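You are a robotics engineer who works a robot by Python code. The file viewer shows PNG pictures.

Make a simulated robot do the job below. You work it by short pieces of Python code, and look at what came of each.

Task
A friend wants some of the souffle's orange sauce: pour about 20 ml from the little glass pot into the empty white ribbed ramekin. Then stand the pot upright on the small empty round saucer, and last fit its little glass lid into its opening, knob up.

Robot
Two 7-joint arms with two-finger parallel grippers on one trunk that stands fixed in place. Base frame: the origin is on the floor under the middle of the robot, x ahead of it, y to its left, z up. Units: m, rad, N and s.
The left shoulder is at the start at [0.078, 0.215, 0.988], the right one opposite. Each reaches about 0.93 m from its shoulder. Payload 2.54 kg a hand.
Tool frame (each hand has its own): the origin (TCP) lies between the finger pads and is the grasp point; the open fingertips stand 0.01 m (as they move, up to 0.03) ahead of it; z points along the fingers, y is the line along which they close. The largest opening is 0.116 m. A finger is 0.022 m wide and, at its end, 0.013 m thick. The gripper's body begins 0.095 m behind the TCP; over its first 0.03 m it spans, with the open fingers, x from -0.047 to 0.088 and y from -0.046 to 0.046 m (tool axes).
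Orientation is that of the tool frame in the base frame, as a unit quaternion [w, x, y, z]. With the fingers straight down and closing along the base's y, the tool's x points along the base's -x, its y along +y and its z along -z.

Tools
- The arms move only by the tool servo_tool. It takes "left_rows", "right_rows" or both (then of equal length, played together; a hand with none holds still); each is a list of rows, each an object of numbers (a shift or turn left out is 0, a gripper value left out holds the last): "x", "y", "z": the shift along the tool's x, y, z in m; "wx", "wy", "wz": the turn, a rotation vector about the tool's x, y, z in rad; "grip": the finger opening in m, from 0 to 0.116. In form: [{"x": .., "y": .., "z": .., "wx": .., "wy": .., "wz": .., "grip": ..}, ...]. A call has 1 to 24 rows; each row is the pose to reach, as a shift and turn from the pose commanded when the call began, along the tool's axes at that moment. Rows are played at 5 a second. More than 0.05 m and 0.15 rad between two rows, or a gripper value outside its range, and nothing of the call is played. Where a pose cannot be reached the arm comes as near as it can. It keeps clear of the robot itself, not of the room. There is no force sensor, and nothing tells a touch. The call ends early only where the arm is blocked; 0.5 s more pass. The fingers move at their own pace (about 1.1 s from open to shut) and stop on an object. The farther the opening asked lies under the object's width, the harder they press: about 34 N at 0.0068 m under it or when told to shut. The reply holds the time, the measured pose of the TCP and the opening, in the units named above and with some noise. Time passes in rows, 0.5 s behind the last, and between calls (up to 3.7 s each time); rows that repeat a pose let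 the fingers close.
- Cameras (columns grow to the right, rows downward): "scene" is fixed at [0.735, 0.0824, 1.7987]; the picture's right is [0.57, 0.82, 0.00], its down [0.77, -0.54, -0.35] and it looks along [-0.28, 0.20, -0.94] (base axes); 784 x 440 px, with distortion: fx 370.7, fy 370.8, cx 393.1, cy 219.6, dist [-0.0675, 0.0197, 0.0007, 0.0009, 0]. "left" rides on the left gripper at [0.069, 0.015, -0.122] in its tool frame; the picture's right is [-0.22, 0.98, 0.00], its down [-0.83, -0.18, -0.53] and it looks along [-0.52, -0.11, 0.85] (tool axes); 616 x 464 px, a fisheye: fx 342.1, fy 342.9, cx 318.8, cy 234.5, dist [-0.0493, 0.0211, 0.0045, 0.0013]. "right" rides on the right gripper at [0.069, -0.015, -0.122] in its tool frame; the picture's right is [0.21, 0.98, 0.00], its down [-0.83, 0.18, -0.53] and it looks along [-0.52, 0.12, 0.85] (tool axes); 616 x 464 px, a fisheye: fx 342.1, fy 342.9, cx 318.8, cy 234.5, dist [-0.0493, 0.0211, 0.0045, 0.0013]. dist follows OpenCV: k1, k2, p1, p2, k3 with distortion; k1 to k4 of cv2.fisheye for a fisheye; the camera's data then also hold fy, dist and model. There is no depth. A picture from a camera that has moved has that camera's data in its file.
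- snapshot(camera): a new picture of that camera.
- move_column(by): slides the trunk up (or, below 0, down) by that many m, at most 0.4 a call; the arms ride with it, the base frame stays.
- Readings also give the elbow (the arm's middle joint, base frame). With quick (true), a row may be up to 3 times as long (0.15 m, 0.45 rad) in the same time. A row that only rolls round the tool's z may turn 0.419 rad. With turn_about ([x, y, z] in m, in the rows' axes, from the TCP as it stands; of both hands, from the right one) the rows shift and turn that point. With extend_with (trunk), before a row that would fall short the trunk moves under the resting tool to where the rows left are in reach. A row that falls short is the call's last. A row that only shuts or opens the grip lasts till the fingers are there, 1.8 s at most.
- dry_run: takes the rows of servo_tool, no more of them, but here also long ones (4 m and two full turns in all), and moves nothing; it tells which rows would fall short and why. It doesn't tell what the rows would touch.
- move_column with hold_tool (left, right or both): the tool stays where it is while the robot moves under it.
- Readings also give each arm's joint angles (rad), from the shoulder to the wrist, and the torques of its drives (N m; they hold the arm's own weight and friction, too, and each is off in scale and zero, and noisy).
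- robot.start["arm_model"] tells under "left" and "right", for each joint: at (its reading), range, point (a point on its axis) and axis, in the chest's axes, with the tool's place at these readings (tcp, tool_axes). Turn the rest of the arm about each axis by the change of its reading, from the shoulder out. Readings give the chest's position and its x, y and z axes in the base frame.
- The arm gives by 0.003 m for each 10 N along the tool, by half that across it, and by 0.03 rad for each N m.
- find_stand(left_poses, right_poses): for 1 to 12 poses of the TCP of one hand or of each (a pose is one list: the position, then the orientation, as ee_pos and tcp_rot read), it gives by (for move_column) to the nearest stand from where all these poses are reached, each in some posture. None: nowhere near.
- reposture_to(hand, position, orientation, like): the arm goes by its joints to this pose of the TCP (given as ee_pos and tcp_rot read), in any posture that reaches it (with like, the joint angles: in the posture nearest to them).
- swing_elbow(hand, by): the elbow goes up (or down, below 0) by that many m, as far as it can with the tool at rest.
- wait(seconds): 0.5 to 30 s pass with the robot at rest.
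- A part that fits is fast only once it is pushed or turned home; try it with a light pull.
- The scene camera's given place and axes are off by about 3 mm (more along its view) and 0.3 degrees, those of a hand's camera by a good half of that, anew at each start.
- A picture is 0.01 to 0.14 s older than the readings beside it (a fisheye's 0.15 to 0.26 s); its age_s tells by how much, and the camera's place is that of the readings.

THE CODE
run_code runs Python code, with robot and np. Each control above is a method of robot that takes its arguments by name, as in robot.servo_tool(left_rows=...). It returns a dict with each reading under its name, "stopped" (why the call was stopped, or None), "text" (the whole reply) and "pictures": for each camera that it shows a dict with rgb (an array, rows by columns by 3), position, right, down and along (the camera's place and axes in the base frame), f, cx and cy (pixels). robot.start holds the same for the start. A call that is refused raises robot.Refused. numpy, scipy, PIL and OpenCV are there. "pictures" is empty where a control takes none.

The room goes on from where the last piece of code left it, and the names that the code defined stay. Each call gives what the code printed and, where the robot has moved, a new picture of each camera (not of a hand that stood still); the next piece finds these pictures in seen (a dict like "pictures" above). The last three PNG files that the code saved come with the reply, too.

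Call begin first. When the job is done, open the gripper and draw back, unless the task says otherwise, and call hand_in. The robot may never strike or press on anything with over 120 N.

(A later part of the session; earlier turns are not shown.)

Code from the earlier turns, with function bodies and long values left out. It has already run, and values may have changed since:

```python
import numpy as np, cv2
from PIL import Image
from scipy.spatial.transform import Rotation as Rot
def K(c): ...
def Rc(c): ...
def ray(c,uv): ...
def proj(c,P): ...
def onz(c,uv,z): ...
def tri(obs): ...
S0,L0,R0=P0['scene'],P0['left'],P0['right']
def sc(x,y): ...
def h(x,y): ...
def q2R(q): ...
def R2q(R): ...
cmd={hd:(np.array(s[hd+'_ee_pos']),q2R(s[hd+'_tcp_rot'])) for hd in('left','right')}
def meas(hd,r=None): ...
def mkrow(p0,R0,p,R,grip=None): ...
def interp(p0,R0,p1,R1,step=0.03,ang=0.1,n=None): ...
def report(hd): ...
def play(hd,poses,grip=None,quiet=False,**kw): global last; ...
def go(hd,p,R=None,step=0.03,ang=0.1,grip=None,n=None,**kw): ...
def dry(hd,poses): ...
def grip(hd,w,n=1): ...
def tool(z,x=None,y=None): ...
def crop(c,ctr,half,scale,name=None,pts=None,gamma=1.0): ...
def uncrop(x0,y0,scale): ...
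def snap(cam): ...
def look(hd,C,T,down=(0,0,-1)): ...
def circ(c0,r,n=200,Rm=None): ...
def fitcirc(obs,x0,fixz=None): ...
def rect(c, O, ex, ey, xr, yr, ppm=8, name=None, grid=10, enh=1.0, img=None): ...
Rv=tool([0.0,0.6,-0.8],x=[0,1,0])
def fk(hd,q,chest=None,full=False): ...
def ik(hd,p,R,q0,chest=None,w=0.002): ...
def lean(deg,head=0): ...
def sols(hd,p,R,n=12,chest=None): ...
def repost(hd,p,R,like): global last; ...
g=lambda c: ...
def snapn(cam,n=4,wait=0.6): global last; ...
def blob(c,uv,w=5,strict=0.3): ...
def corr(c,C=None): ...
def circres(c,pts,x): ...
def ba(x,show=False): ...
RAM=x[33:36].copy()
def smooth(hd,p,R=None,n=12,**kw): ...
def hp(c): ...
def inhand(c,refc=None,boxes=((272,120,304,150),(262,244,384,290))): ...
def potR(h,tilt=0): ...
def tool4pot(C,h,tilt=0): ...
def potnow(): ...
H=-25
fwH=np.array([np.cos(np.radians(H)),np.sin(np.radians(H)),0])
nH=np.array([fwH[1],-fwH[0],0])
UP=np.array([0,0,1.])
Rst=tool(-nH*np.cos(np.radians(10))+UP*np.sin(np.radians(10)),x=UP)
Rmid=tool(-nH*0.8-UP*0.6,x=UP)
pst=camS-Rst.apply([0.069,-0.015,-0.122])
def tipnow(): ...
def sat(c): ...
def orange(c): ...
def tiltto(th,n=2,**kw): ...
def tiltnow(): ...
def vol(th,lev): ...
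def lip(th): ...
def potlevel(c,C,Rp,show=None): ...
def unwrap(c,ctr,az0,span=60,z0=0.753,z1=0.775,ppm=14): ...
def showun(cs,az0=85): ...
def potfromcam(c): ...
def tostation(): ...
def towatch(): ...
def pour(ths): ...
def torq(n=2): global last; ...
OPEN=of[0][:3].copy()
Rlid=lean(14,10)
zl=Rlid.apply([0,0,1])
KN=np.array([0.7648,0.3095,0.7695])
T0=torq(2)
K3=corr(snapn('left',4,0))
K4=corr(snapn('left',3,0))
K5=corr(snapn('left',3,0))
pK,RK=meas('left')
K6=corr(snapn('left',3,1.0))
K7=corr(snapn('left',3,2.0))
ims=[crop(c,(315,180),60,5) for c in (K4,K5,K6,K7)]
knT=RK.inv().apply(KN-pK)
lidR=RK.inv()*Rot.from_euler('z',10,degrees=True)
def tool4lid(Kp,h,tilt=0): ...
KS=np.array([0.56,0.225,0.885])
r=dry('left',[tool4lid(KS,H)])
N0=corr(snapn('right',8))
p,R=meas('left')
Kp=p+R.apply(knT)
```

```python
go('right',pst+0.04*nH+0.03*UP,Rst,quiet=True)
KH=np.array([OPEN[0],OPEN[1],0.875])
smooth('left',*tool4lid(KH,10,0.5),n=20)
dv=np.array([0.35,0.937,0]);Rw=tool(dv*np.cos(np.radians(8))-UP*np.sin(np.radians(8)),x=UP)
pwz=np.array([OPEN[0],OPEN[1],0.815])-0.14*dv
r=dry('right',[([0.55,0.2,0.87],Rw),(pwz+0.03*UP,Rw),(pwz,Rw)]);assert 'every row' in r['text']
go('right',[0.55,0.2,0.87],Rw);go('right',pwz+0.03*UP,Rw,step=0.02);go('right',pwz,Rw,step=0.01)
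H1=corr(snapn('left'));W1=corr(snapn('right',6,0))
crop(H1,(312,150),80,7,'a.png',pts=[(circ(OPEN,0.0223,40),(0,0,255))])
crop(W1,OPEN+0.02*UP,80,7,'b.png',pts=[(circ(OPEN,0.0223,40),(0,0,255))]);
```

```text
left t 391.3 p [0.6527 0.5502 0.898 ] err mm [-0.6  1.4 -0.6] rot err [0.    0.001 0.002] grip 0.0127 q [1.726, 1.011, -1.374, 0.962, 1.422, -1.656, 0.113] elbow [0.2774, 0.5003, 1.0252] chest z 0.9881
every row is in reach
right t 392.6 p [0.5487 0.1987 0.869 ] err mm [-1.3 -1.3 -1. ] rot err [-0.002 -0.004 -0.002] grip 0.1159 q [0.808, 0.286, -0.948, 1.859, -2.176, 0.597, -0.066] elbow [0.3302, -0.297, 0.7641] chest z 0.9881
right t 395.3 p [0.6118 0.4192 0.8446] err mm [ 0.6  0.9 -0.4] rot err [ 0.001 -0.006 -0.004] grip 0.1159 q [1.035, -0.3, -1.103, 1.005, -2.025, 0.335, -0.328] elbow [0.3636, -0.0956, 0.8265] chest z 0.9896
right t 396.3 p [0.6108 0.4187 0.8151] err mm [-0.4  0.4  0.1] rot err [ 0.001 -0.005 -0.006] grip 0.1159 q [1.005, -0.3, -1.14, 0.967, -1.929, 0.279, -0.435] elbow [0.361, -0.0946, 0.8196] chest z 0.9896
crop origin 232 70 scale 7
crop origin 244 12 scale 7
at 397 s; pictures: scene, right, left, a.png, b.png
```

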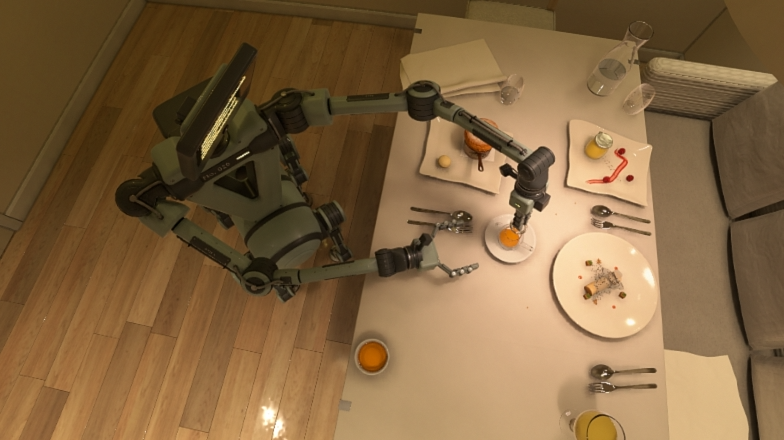

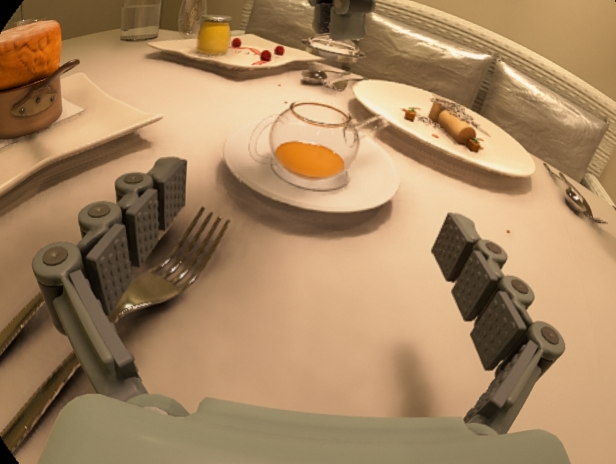

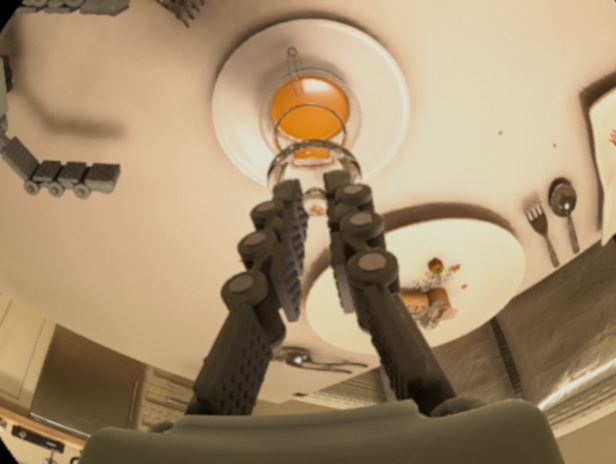

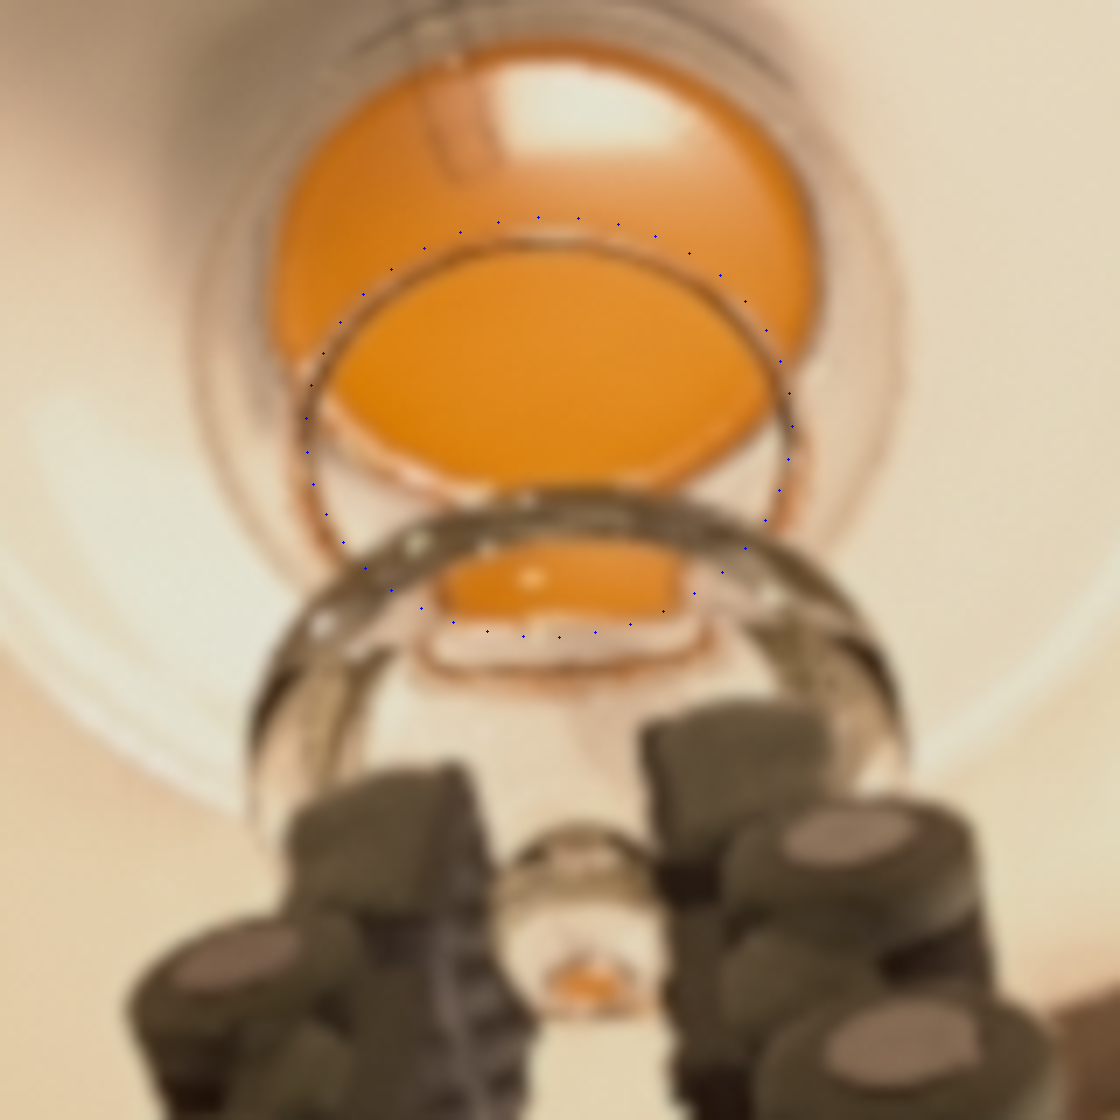

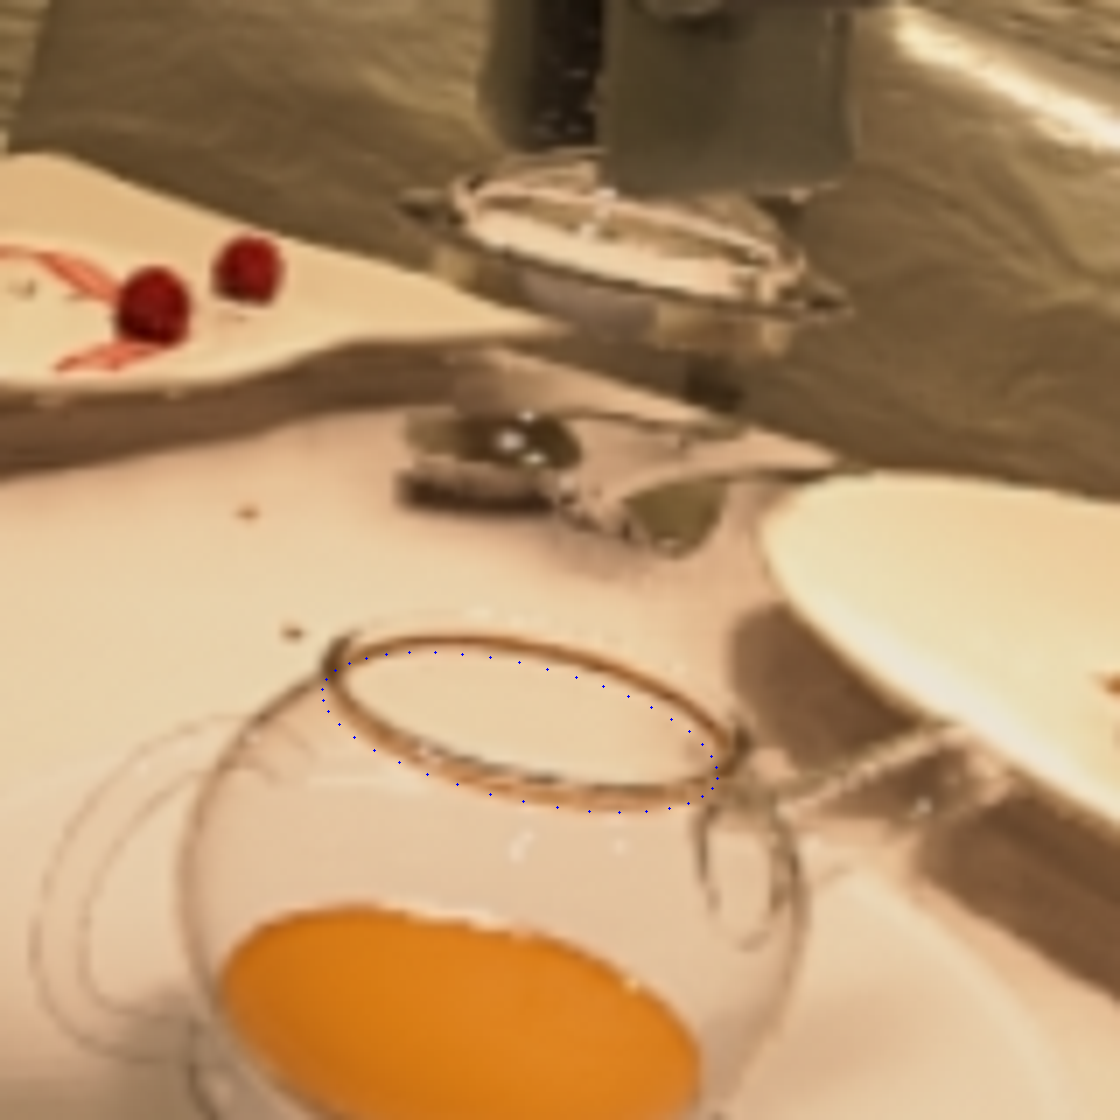

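```python
KT=np.array([OPEN[0]+0.001,OPEN[1],0.838])
smooth('left',*tool4lid(KT,10,0.5),n=8)
ex=np.array([dv[1],-dv[0],0])
def both(tag=''):
    Hc=corr(snapn('left',4));Wc=corr(snapn('right',6,0))
    d=OPEN-Wc['position'];d[2]=0;d/=np.linalg.norm(d);e=np.array([d[1],-d[0],0])
    rect(Wc,OPEN,e,UP,(-40,40),(-18,36),14,'a.png',grid=5,enh=1.7)
    f10=np.array([np.cos(np.radians(10)),np.sin(np.radians(10)),0]);l10=np.array([-f10[1],f10[0],0])
    p,R=meas('left');Kp=p+R.apply(knT);print('knob',Kp,'e',e)
    a=rect(Hc,[OPEN[0],OPEN[1],OPEN[2]],l10,-f10,(-42,42),(-30,35),9,grid=5,enh=1.5)
    b=rect(Hc,[OPEN[0],OPEN[1],Kp[2]-0.014],l10,-f10,(-42,42),(-30,35),9,grid=5,enh=1.5)
    Image.fromarray(np.hstack([a,b])).save('b.png');return Hc,Wc
H2,W2=both()
```

```text
left t 398.8 p [0.6552 0.5492 0.8612] err mm [ 0.9  0.4 -0.4] rot err [0.    0.001 0.002] grip 0.0127 q [1.648, 1.038, -1.367, 1.007, 1.428, -1.59, 0.134] elbow [0.271, 0.507, 1.008] chest z 0.9896
knob [0.6619 0.5499 0.8377] e [ 0.9178 -0.3971  0.    ]
at 399 s; pictures: scene, left, a.png, b.png
```

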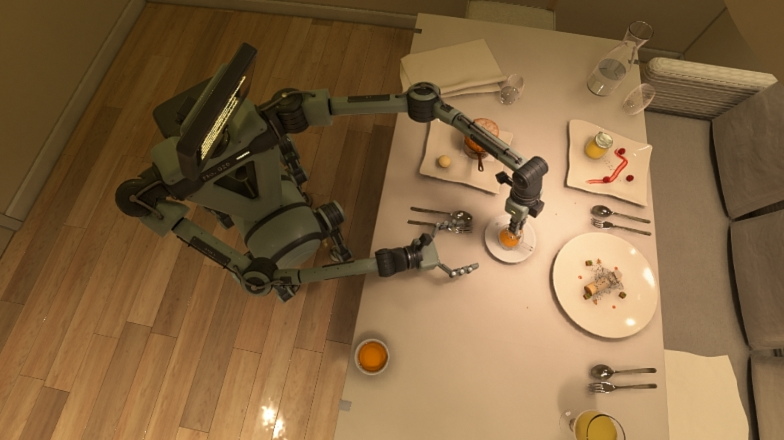

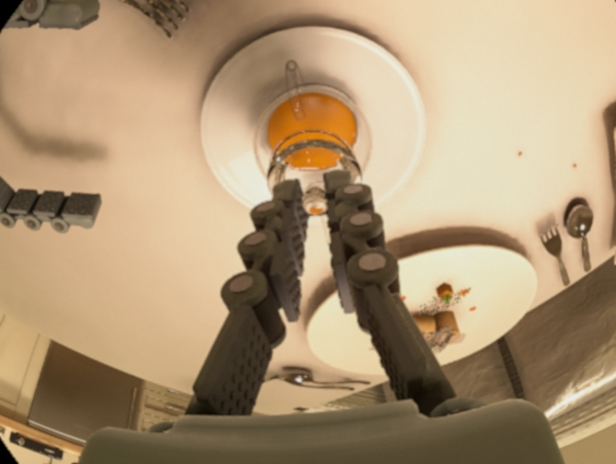

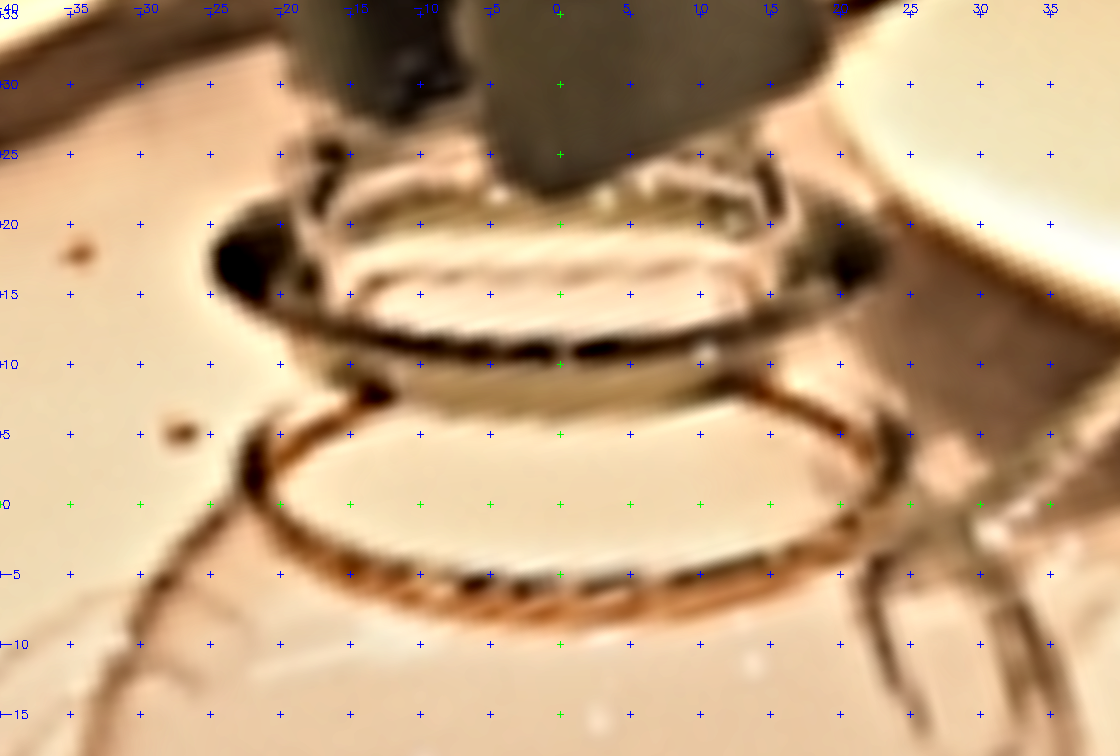

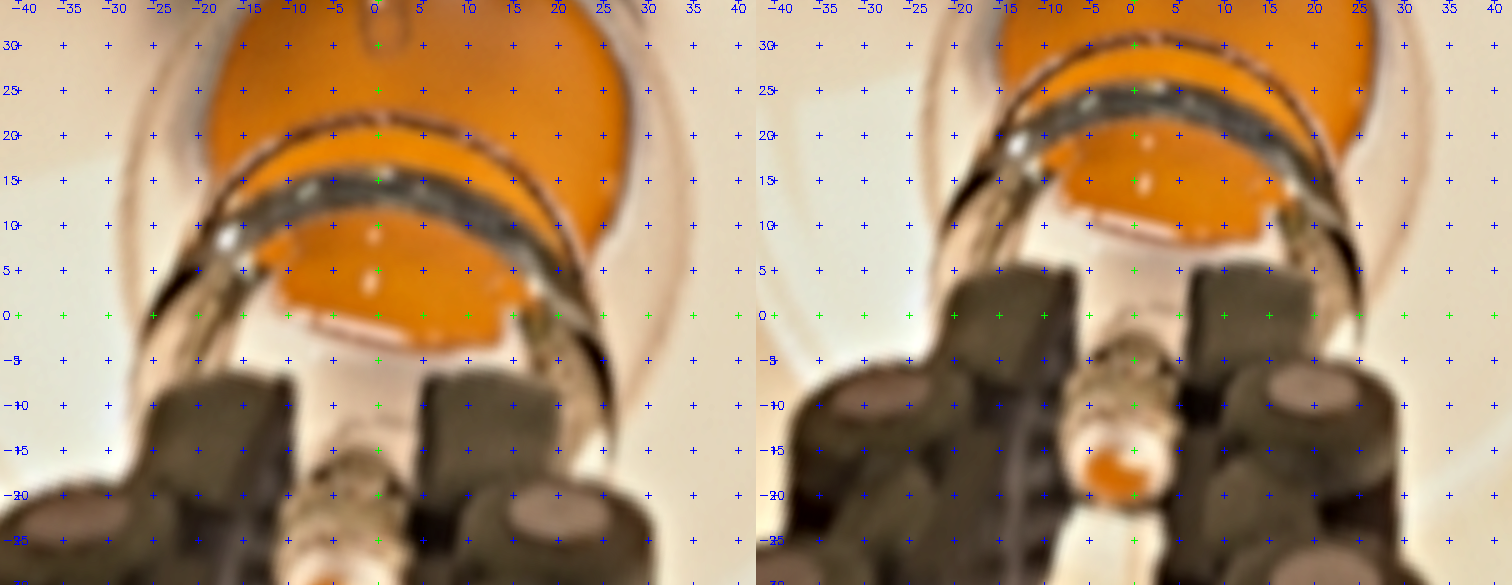

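```python
KT=KT+[0.0018,-0.0005,-0.006]
go('left',*tool4lid(KT,10,0.5),n=4)
H3,W3=both();T0=torq(2);print(T0)
```

```text
left t 400.6 p [0.6544 0.5486 0.857 ] err mm [-1.7  0.3  1.4] rot err [0.    0.001 0.002] grip 0.0127 q [1.637, 1.04, -1.367, 1.011, 1.428, -1.58, 0.136] elbow [0.2727, 0.5042, 1.0071] chest z 0.9896
knob [0.6614 0.5492 0.8335] e [ 0.9179 -0.3968  0.    ]
[17.055 -1.09   6.845  0.835 -0.13   0.405  0.01 ]
at 402 s; pictures: scene, left, a.png, b.png
```

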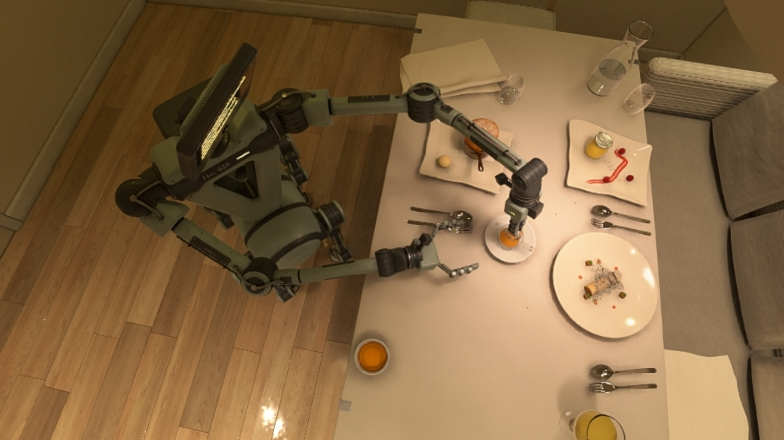

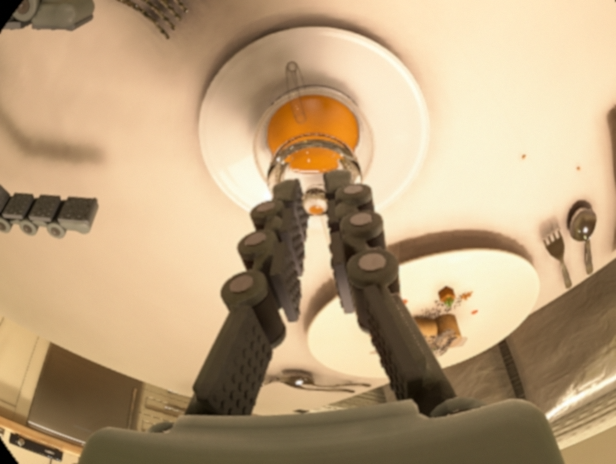

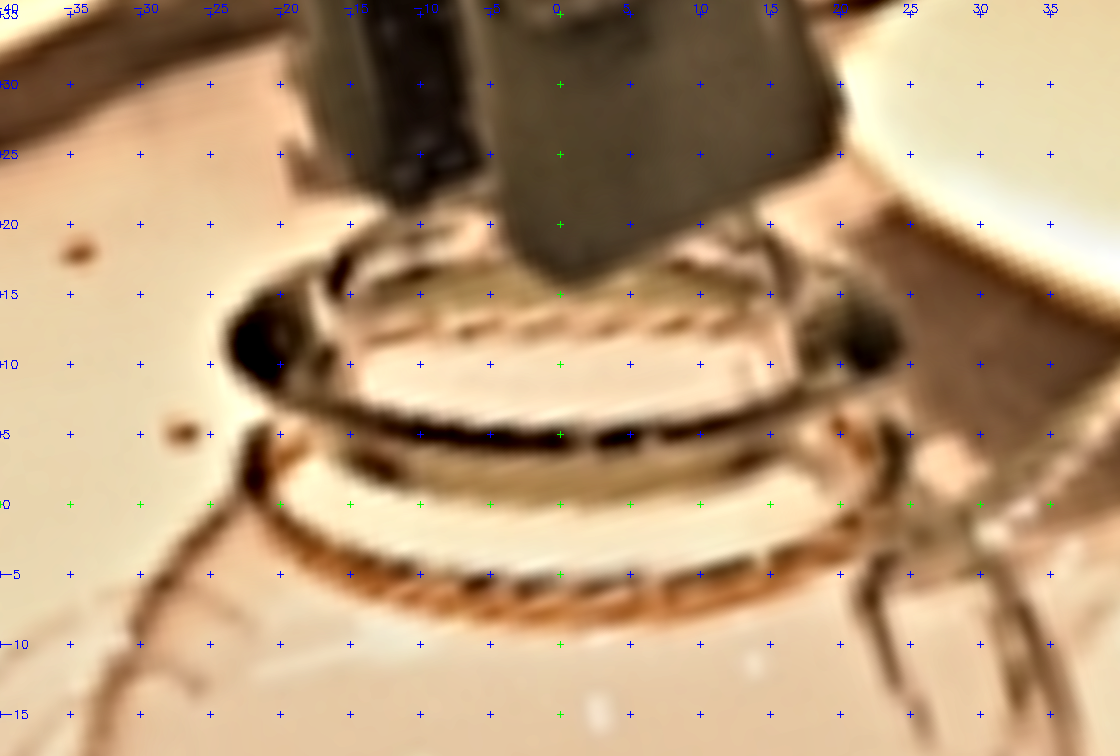

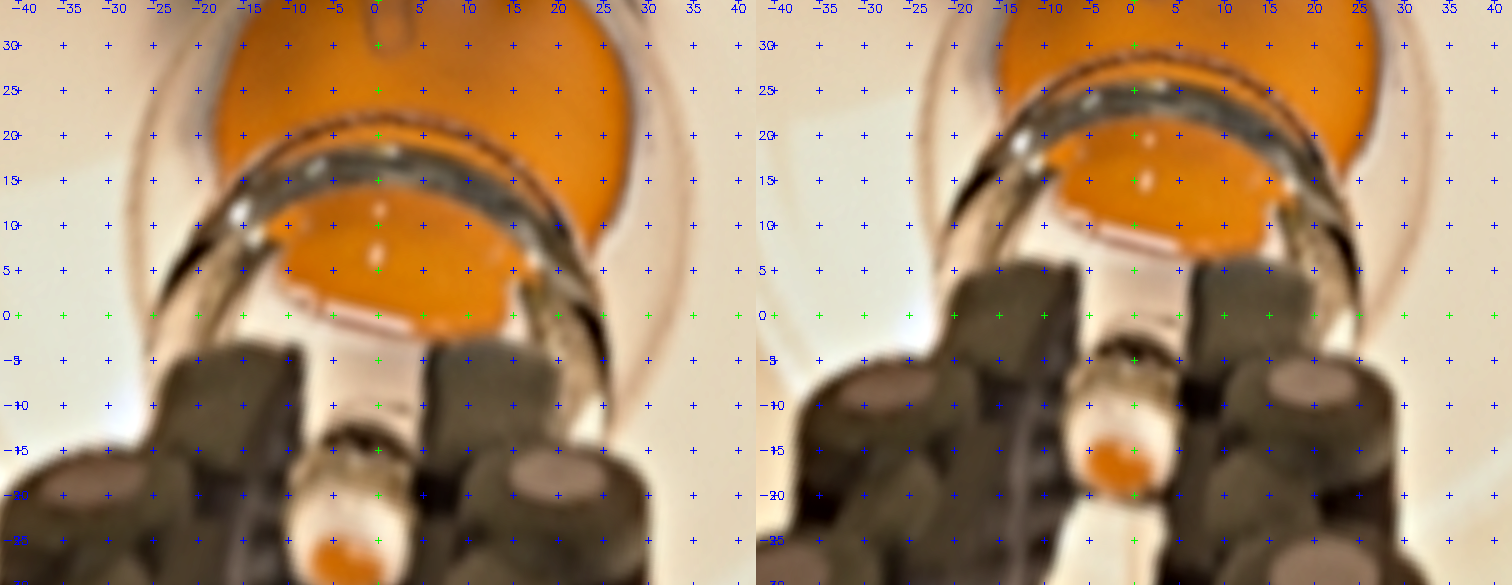

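```python
KT=KT+[0.0007,-0.0002,0]
for i in range(8):
    KT=KT-0.0012*UP
    go('left',*tool4lid(KT,10,0.5),n=1,quiet=True);T=torq(2);p,R=meas('left')
    print(KT[2],p+R.apply(knT),np.round(T-T0,2))
    if T0[0]-T[0]>1.3: break
H4,W4=both()
```

```text
0.8308 [0.6633 0.5506 0.8312] [ 0.18  0.05  0.22  0.14 -0.01  0.01 -0.02]
0.8296 [0.6621 0.5489 0.8315] [ 0.06 -0.17 -0.01 -0.    0.01  0.02 -0.06]
0.8284 [0.6619 0.5492 0.83  ] [ 0.12 -0.02  0.04 -0.14  0.02  0.04 -0.02]
0.8272 [0.6629 0.5499 0.8283] [-0.08  0.15  0.14 -0.15 -0.02  0.   -0.05]
0.8260000000000001 [0.6633 0.5504 0.8266] [-0.42  0.04  0.16  0.05  0.01  0.   -0.04]
0.8248000000000001 [0.6632 0.5504 0.8264] [-1.62  0.36 -0.7   0.09  0.16 -0.19 -0.02]
knob [0.6631 0.5504 0.8264] e [ 0.9177 -0.3973  0.    ]
at 411 s; pictures: scene, left, a.png, b.png
```

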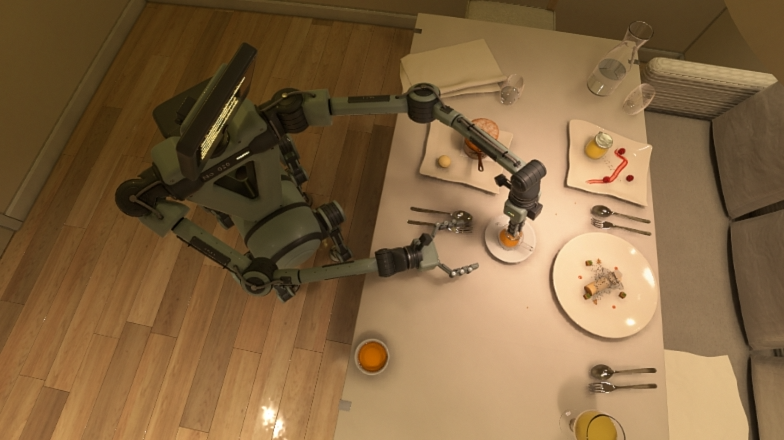

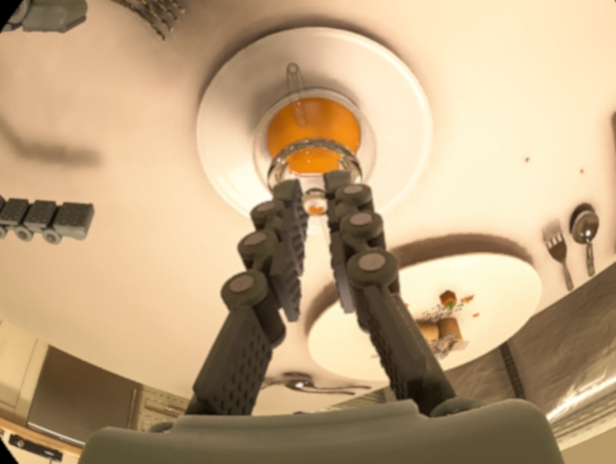

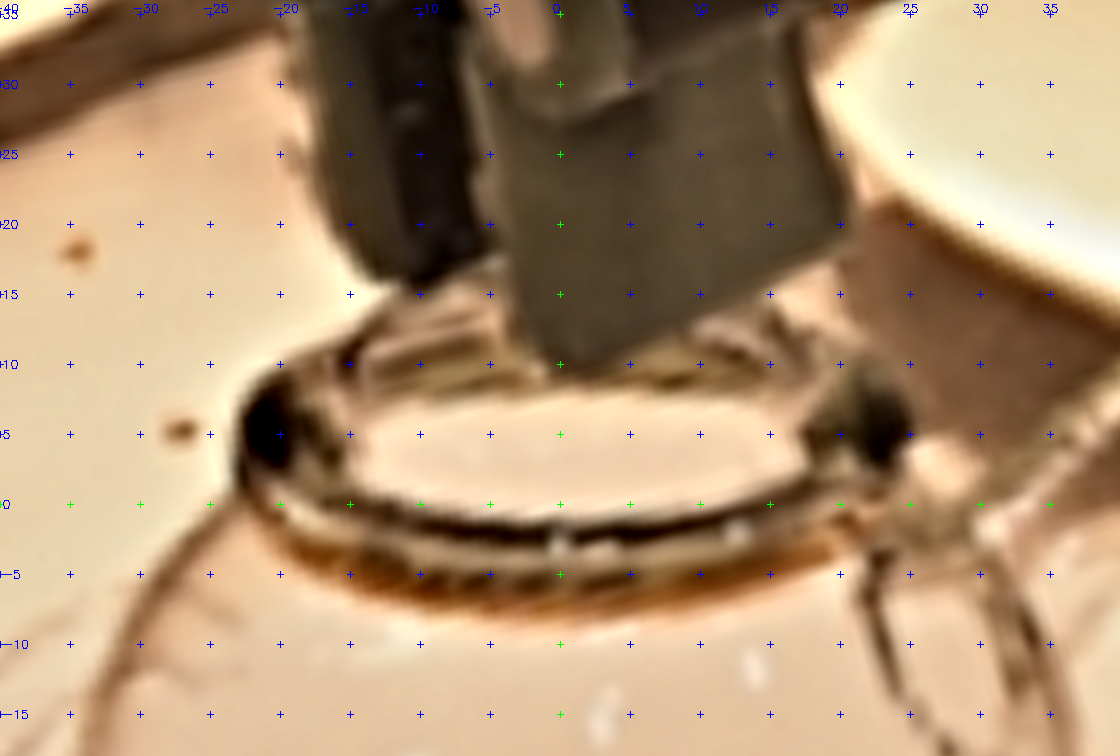

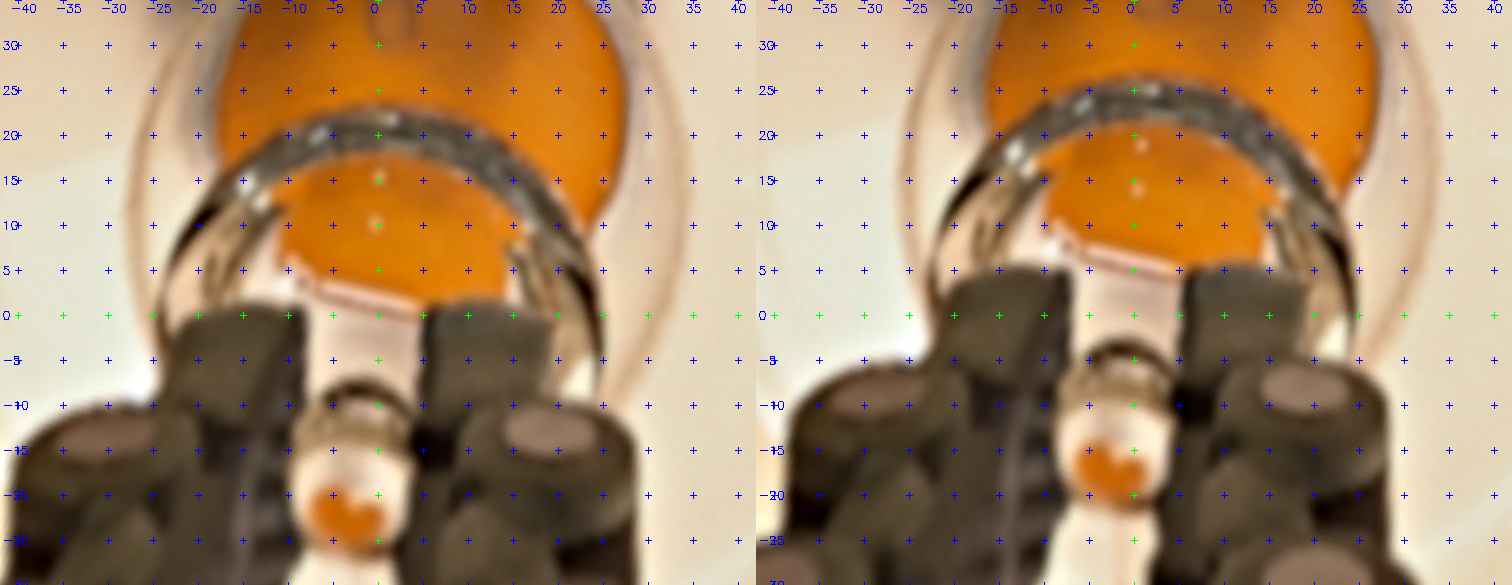

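```python
go('left',*tool4lid(KT-0.0015*UP,10,0.5),n=2,quiet=True);T=torq(2);print(np.round(T-T0,2))
Wp=corr(snapn('right',6,0))
go('left',*tool4lid(KT+0.0004*UP,10,0.5),n=2,quiet=True);T=torq(1);print(np.round(T-T0,2))
grip('left',0.02,2);grip('left',0.03)
smooth('left',cmd['left'][0]+0.05*UP,n=8)
H5=corr(snapn('left',4));W5=corr(snapn('right',6,0))
d=OPEN-W5['position'];d[2]=0;d/=np.linalg.norm(d);e=np.array([d[1],-d[0],0])
ims=[rect(c,OPEN,e,UP,(-36,36),(-14,32),8,grid=5,enh=1.5) for c in (W4,Wp,W5,W1)]
Image.fromarray(np.vstack([np.hstack(ims[:2]),np.hstack(ims[2:])])).save('a.png');crop(H5,OPEN,75,7,'b.png');
```

```text
[-1.98 -0.06 -0.94 -0.21  0.18 -0.12 -0.03]
[-1.75  0.18 -0.69  0.01  0.13 -0.19  0.01]
left t 414.7 p [0.6537 0.5476 0.8479] err mm [-3.1 -0.5 -0.9] rot err [ 0.001 -0.001  0.002] grip 0.0199 q [1.621, 1.045, -1.365, 1.023, 1.428, -1.566, 0.143] elbow [0.2679, 0.5081, 1.0045] chest z 0.9896
left t 415.5 p [0.6538 0.5476 0.8479] err mm [-3.  -0.5 -0.9] rot err [ 0.001 -0.001  0.002] grip 0.0298 q [1.621, 1.045, -1.365, 1.021, 1.428, -1.566, 0.141] elbow [0.2679, 0.5081, 1.0045] chest z 0.9896
left t 417.6 p [0.6557 0.5485 0.8995] err mm [-1.1  0.4  0.7] rot err [ 0.001 -0.001  0.002] grip 0.0298 q [1.707, 0.998, -1.337, 0.951, 1.398, -1.665, 0.112] elbow [0.2795, 0.4979, 1.0214] chest z 0.9896
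crop origin 236 56 scale 7
at 418 s; pictures: scene, left, a.png, b.png
```

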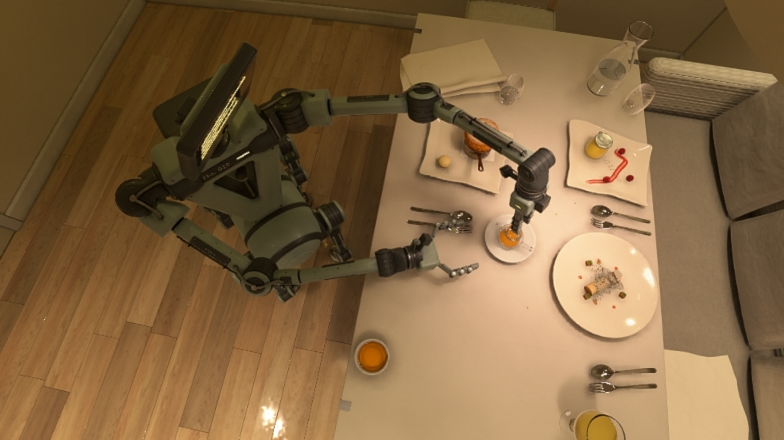

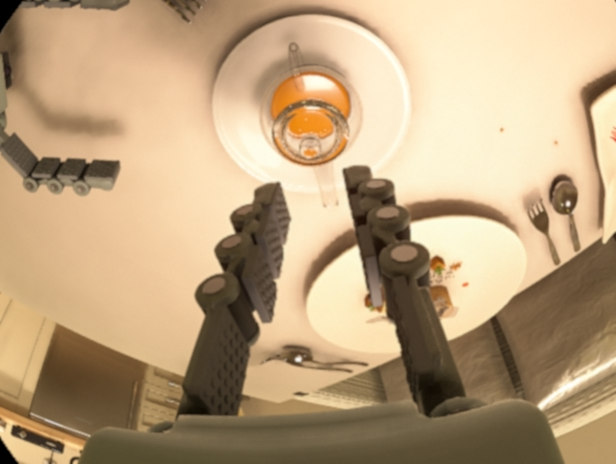

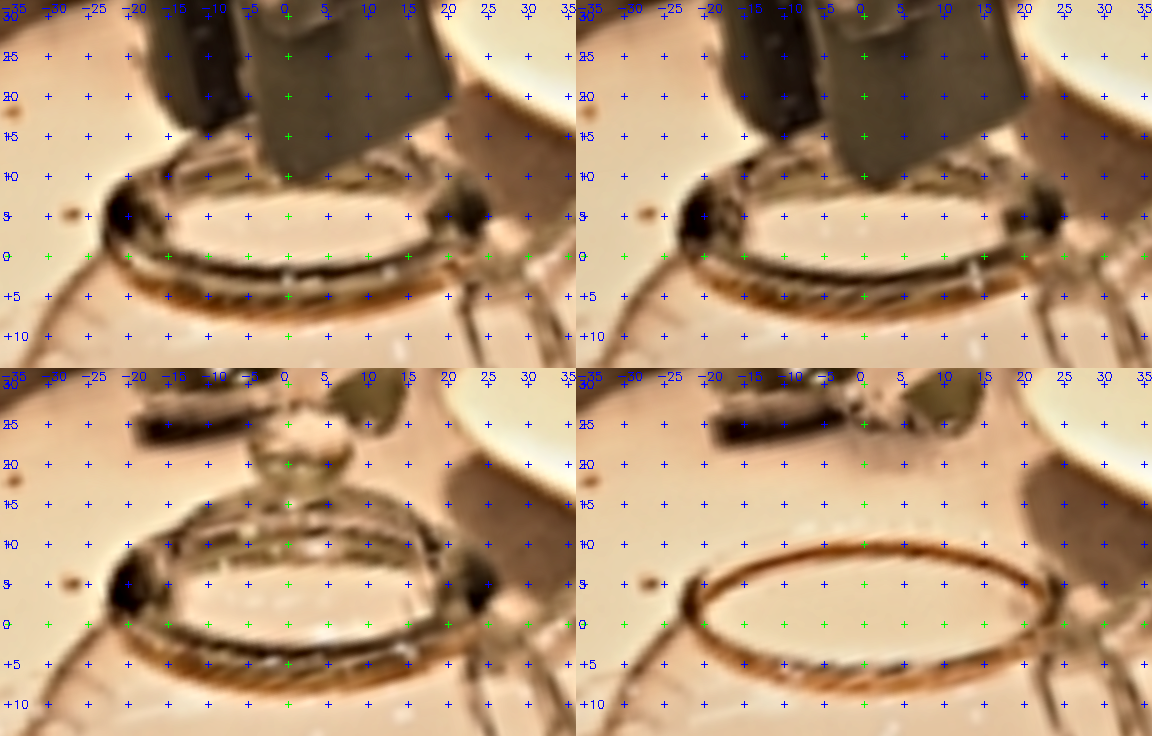

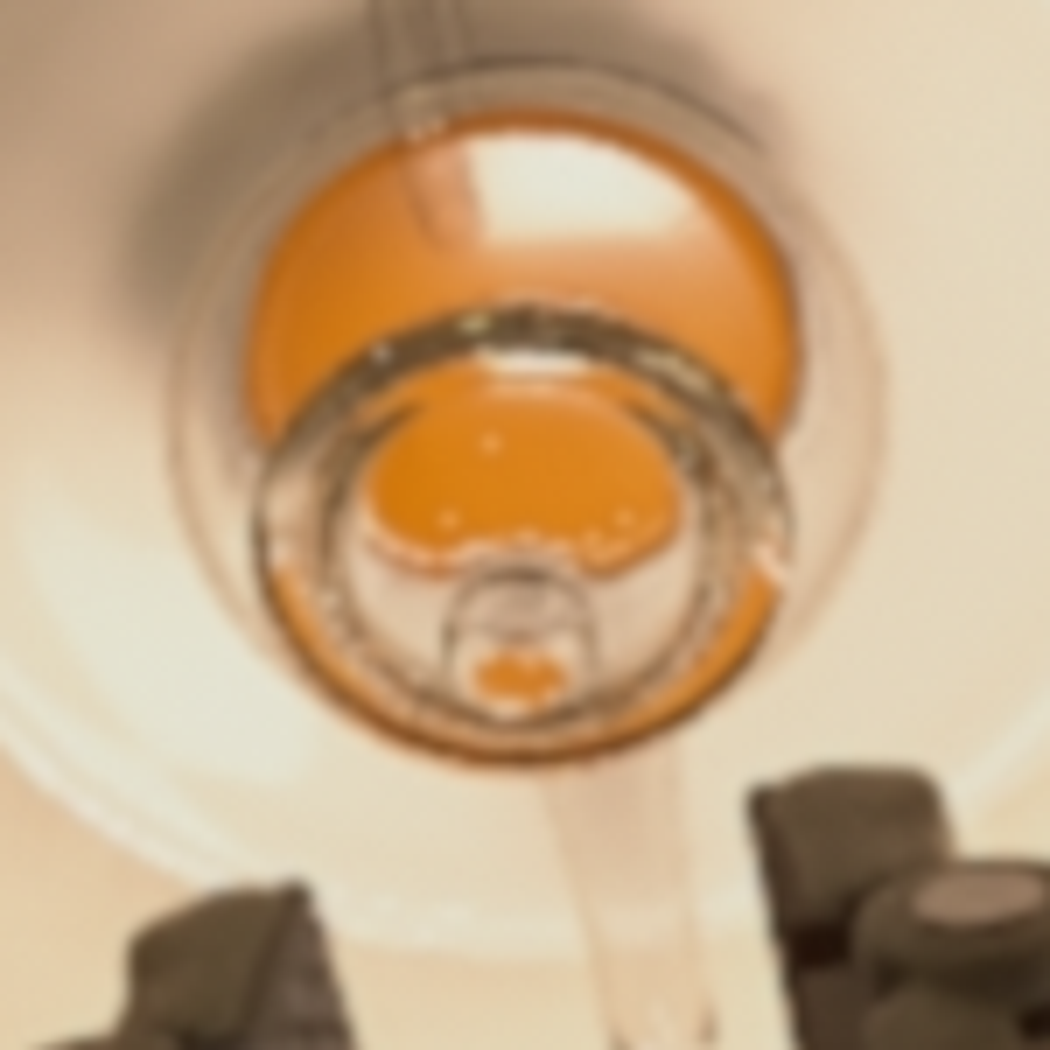

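```python
Wf=W5
go('right',pwz+0.06*UP-0.03*dv,Rw,step=0.02,quiet=True);go('right',[0.55,0.2,0.92],Rw,quiet=True)
go('right',[0.60,0.02,0.93],Rmid,quiet=True);go('right',[0.69,0.0,0.90],Rv,quiet=True)
Ef=corr(snapn('right'))
go('right',[0.52,-0.12,1.0],Rv)
go('left',[0.60,0.53,0.97],lean(14,10),grip=0.116,quiet=True);go('left',[0.27,0.57,0.99],lean(5,0),quiet=True)
Pf=corr(snapn('left'))
go('left',[0.29,0.42,1.07],lean(10,0))
Sf=corr(snapn('scene',6,2.0))
Image.fromarray(np.hstack([Ef['rgb'],Pf['rgb']])).save('a.png')
A=S0['rgb'][0:440,330:690];B=Sf['rgb'][0:440,330:690]
Image.fromarray(np.hstack([A,B])).resize((1584,968),Image.LANCZOS).save('b.png')
crop(Wf,OPEN-0.02*UP,100,5,'c.png');
```

```text
right t 427.1 p [ 0.5207 -0.1202  0.9983] err mm [ 0.7 -0.2 -1.7] rot err [ 0.003 -0.004 -0.003] grip 0.1159 q [1.403, 0.749, -0.728, 1.698, -1.222, 1.763, -0.504] elbow [0.3422, -0.4432, 0.9575] chest z 0.9887
left t 436.2 p [0.4405 0.4047 1.0628] err mm [150.5 -15.3  -7.2] rot err [ 0.011 -0.072  0.079] grip 0.1154 q [2.658, 1.255, -1.951, 1.775, 1.885, -1.95, 0.6] elbow [0.1431, 0.544, 1.0952] chest z 0.9903
crop origin 213 38 scale 5
at 438 s; pictures: scene, right, left, a.png, b.png, c.png
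```

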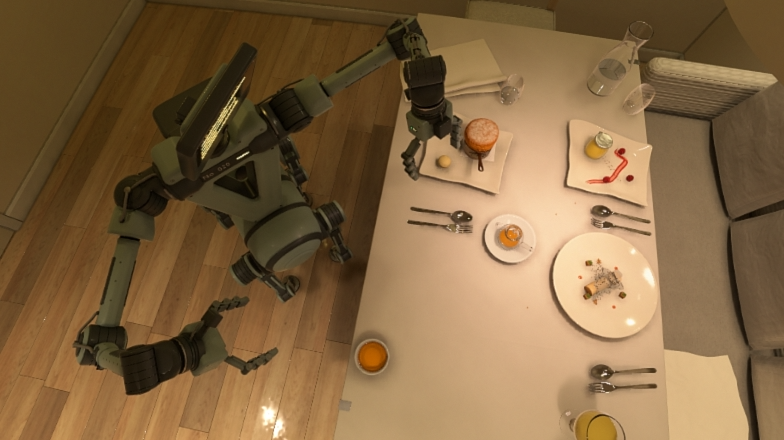

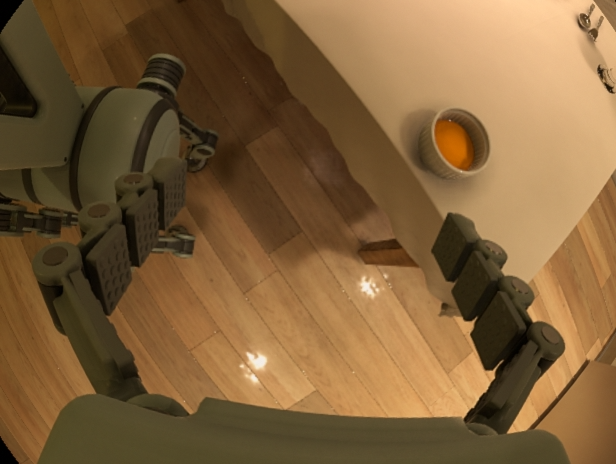

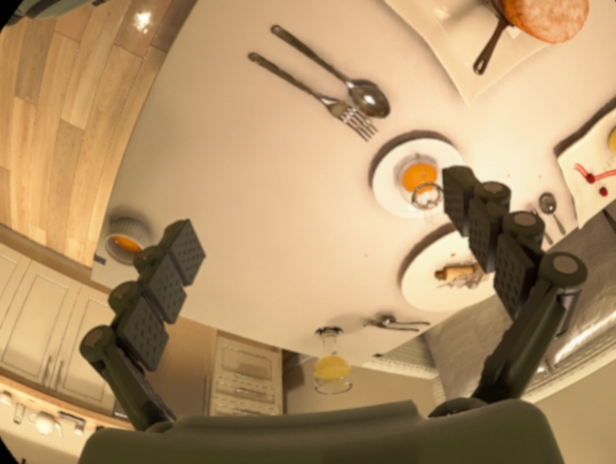

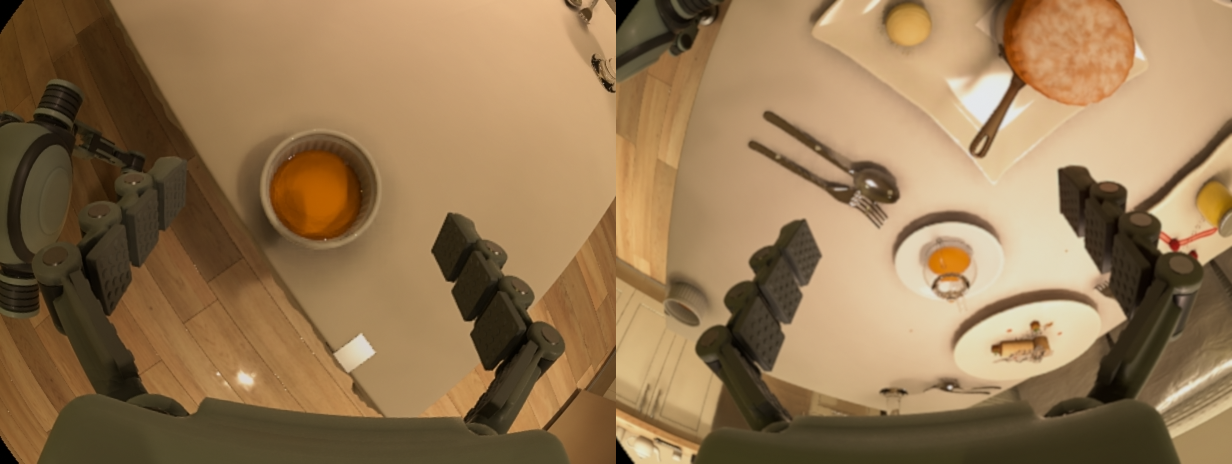

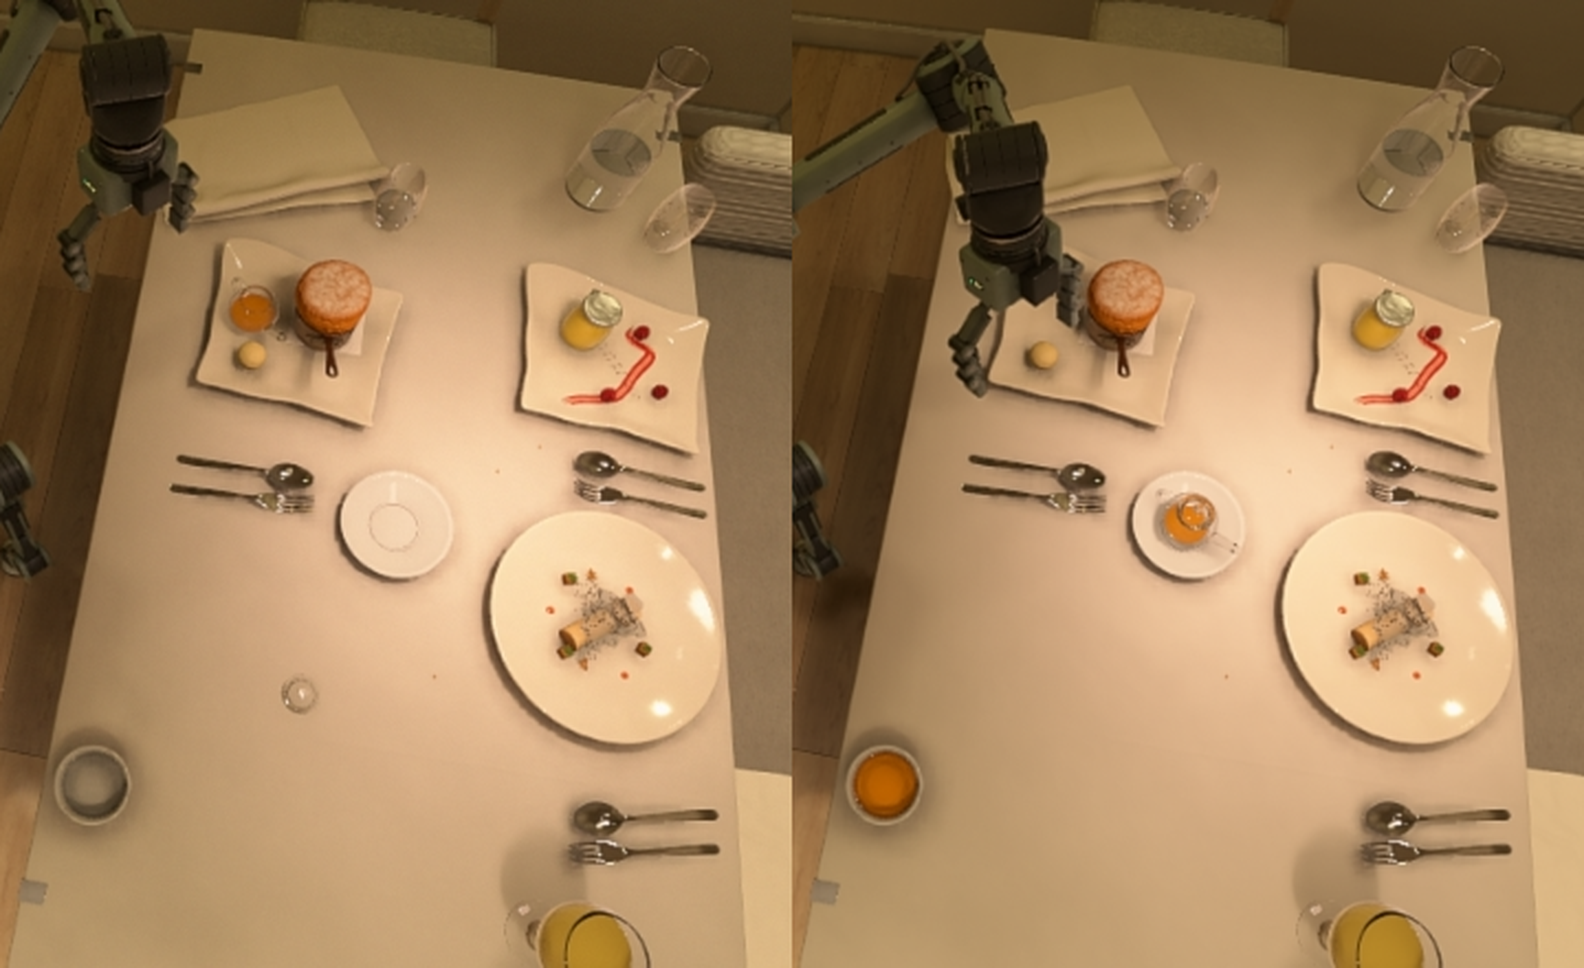

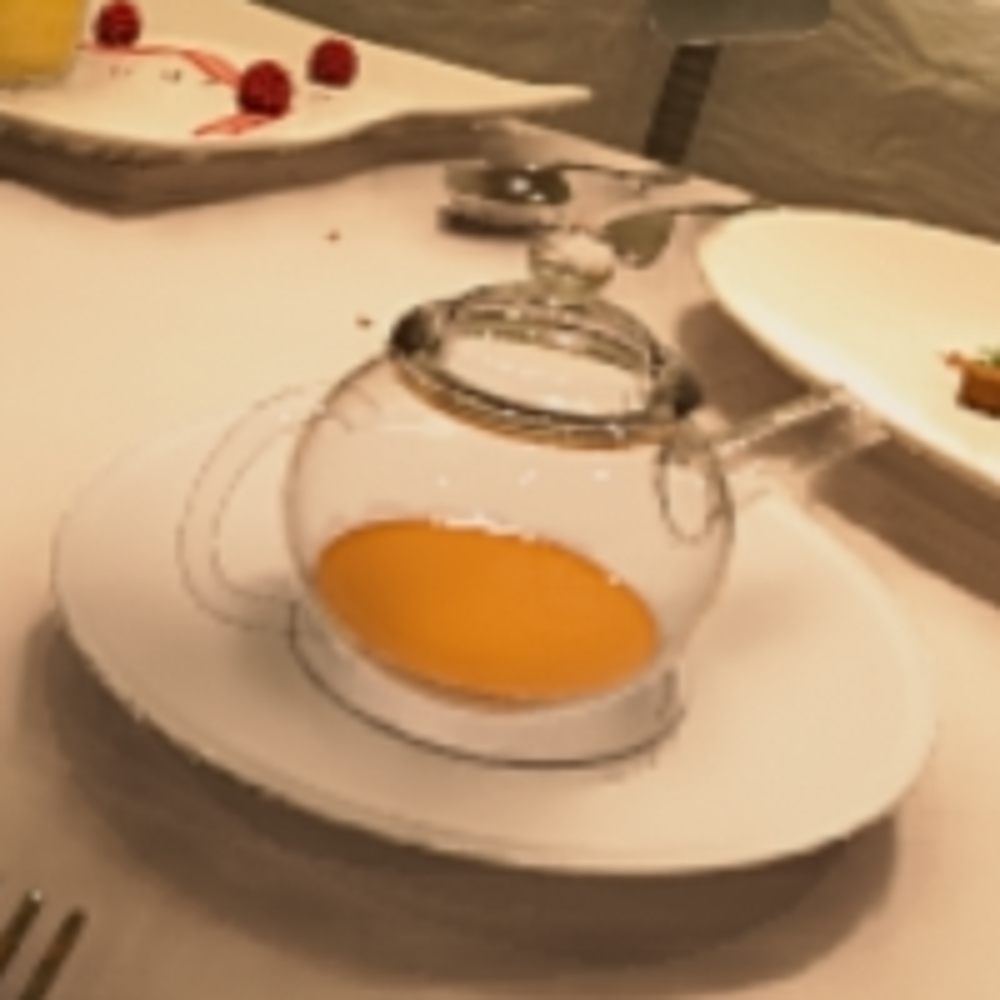

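```python
last=robot.wait(seconds=2.0);print(last['text'])
cmd['left']=meas('left')
dry('left',[([0.29,0.42,1.07],lean(10,0))])
Sg=corr(snapn('scene',6,0))
Image.fromarray(np.hstack([crop(Sg,OPEN-0.02*UP,40,7),crop(Sg,RAM,40,7)])).save('a.png')
```

```text
time_s: 440.2
left_ee_pos: [0.4404, 0.4047, 1.0628]
left_tcp_rot: [0.123, -0.038, 0.992, 0.009]
left_gripper_width: 0.1154
left_joint angles: [2.658, 1.255, -1.951, 1.775, 1.885, -1.95, 0.6]
left_joint torques: [9.11, -10.99, 6.04, -2.79, -0.26, 0.32, 0.01]
left_elbow: [0.1431, 0.544, 1.0952]
right_ee_pos: [0.5194, -0.1207, 0.9985]
right_tcp_rot: [-0.224, 0.671, 0.671, 0.224]
right_gripper_width: 0.1159
right_joint angles: [1.395, 0.742, -0.717, 1.698, -1.227, 1.77, -0.504]
right_joint torques: [17.71, 1.21, 7.18, -0.15, 0.54, -0.99, 0.12]
right_elbow: [0.3433, -0.4411, 0.9588]
trunk travel left (down, up): [-0.227, 0.062]
chest position: [0.0481, 0.0002, 0.9903]
chest axes: [[1.0, 0.0, 0.0], [0.0, 1.0, 0.0], [0.0, 0.0, 1.0]]
left hand would fall short: row 1 (row 1: joint 1, 6 at its end (1 is at the shoulder); short by 0.099 m and 0.07 rad; another posture of the arm reaches the last pose; with extend_with the robot looks for a place from which the rows are in reach)
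crop origin 471 195 scale 7
crop origin 332 316 scale 7
at 440 s; pictures: scene, a.png
```

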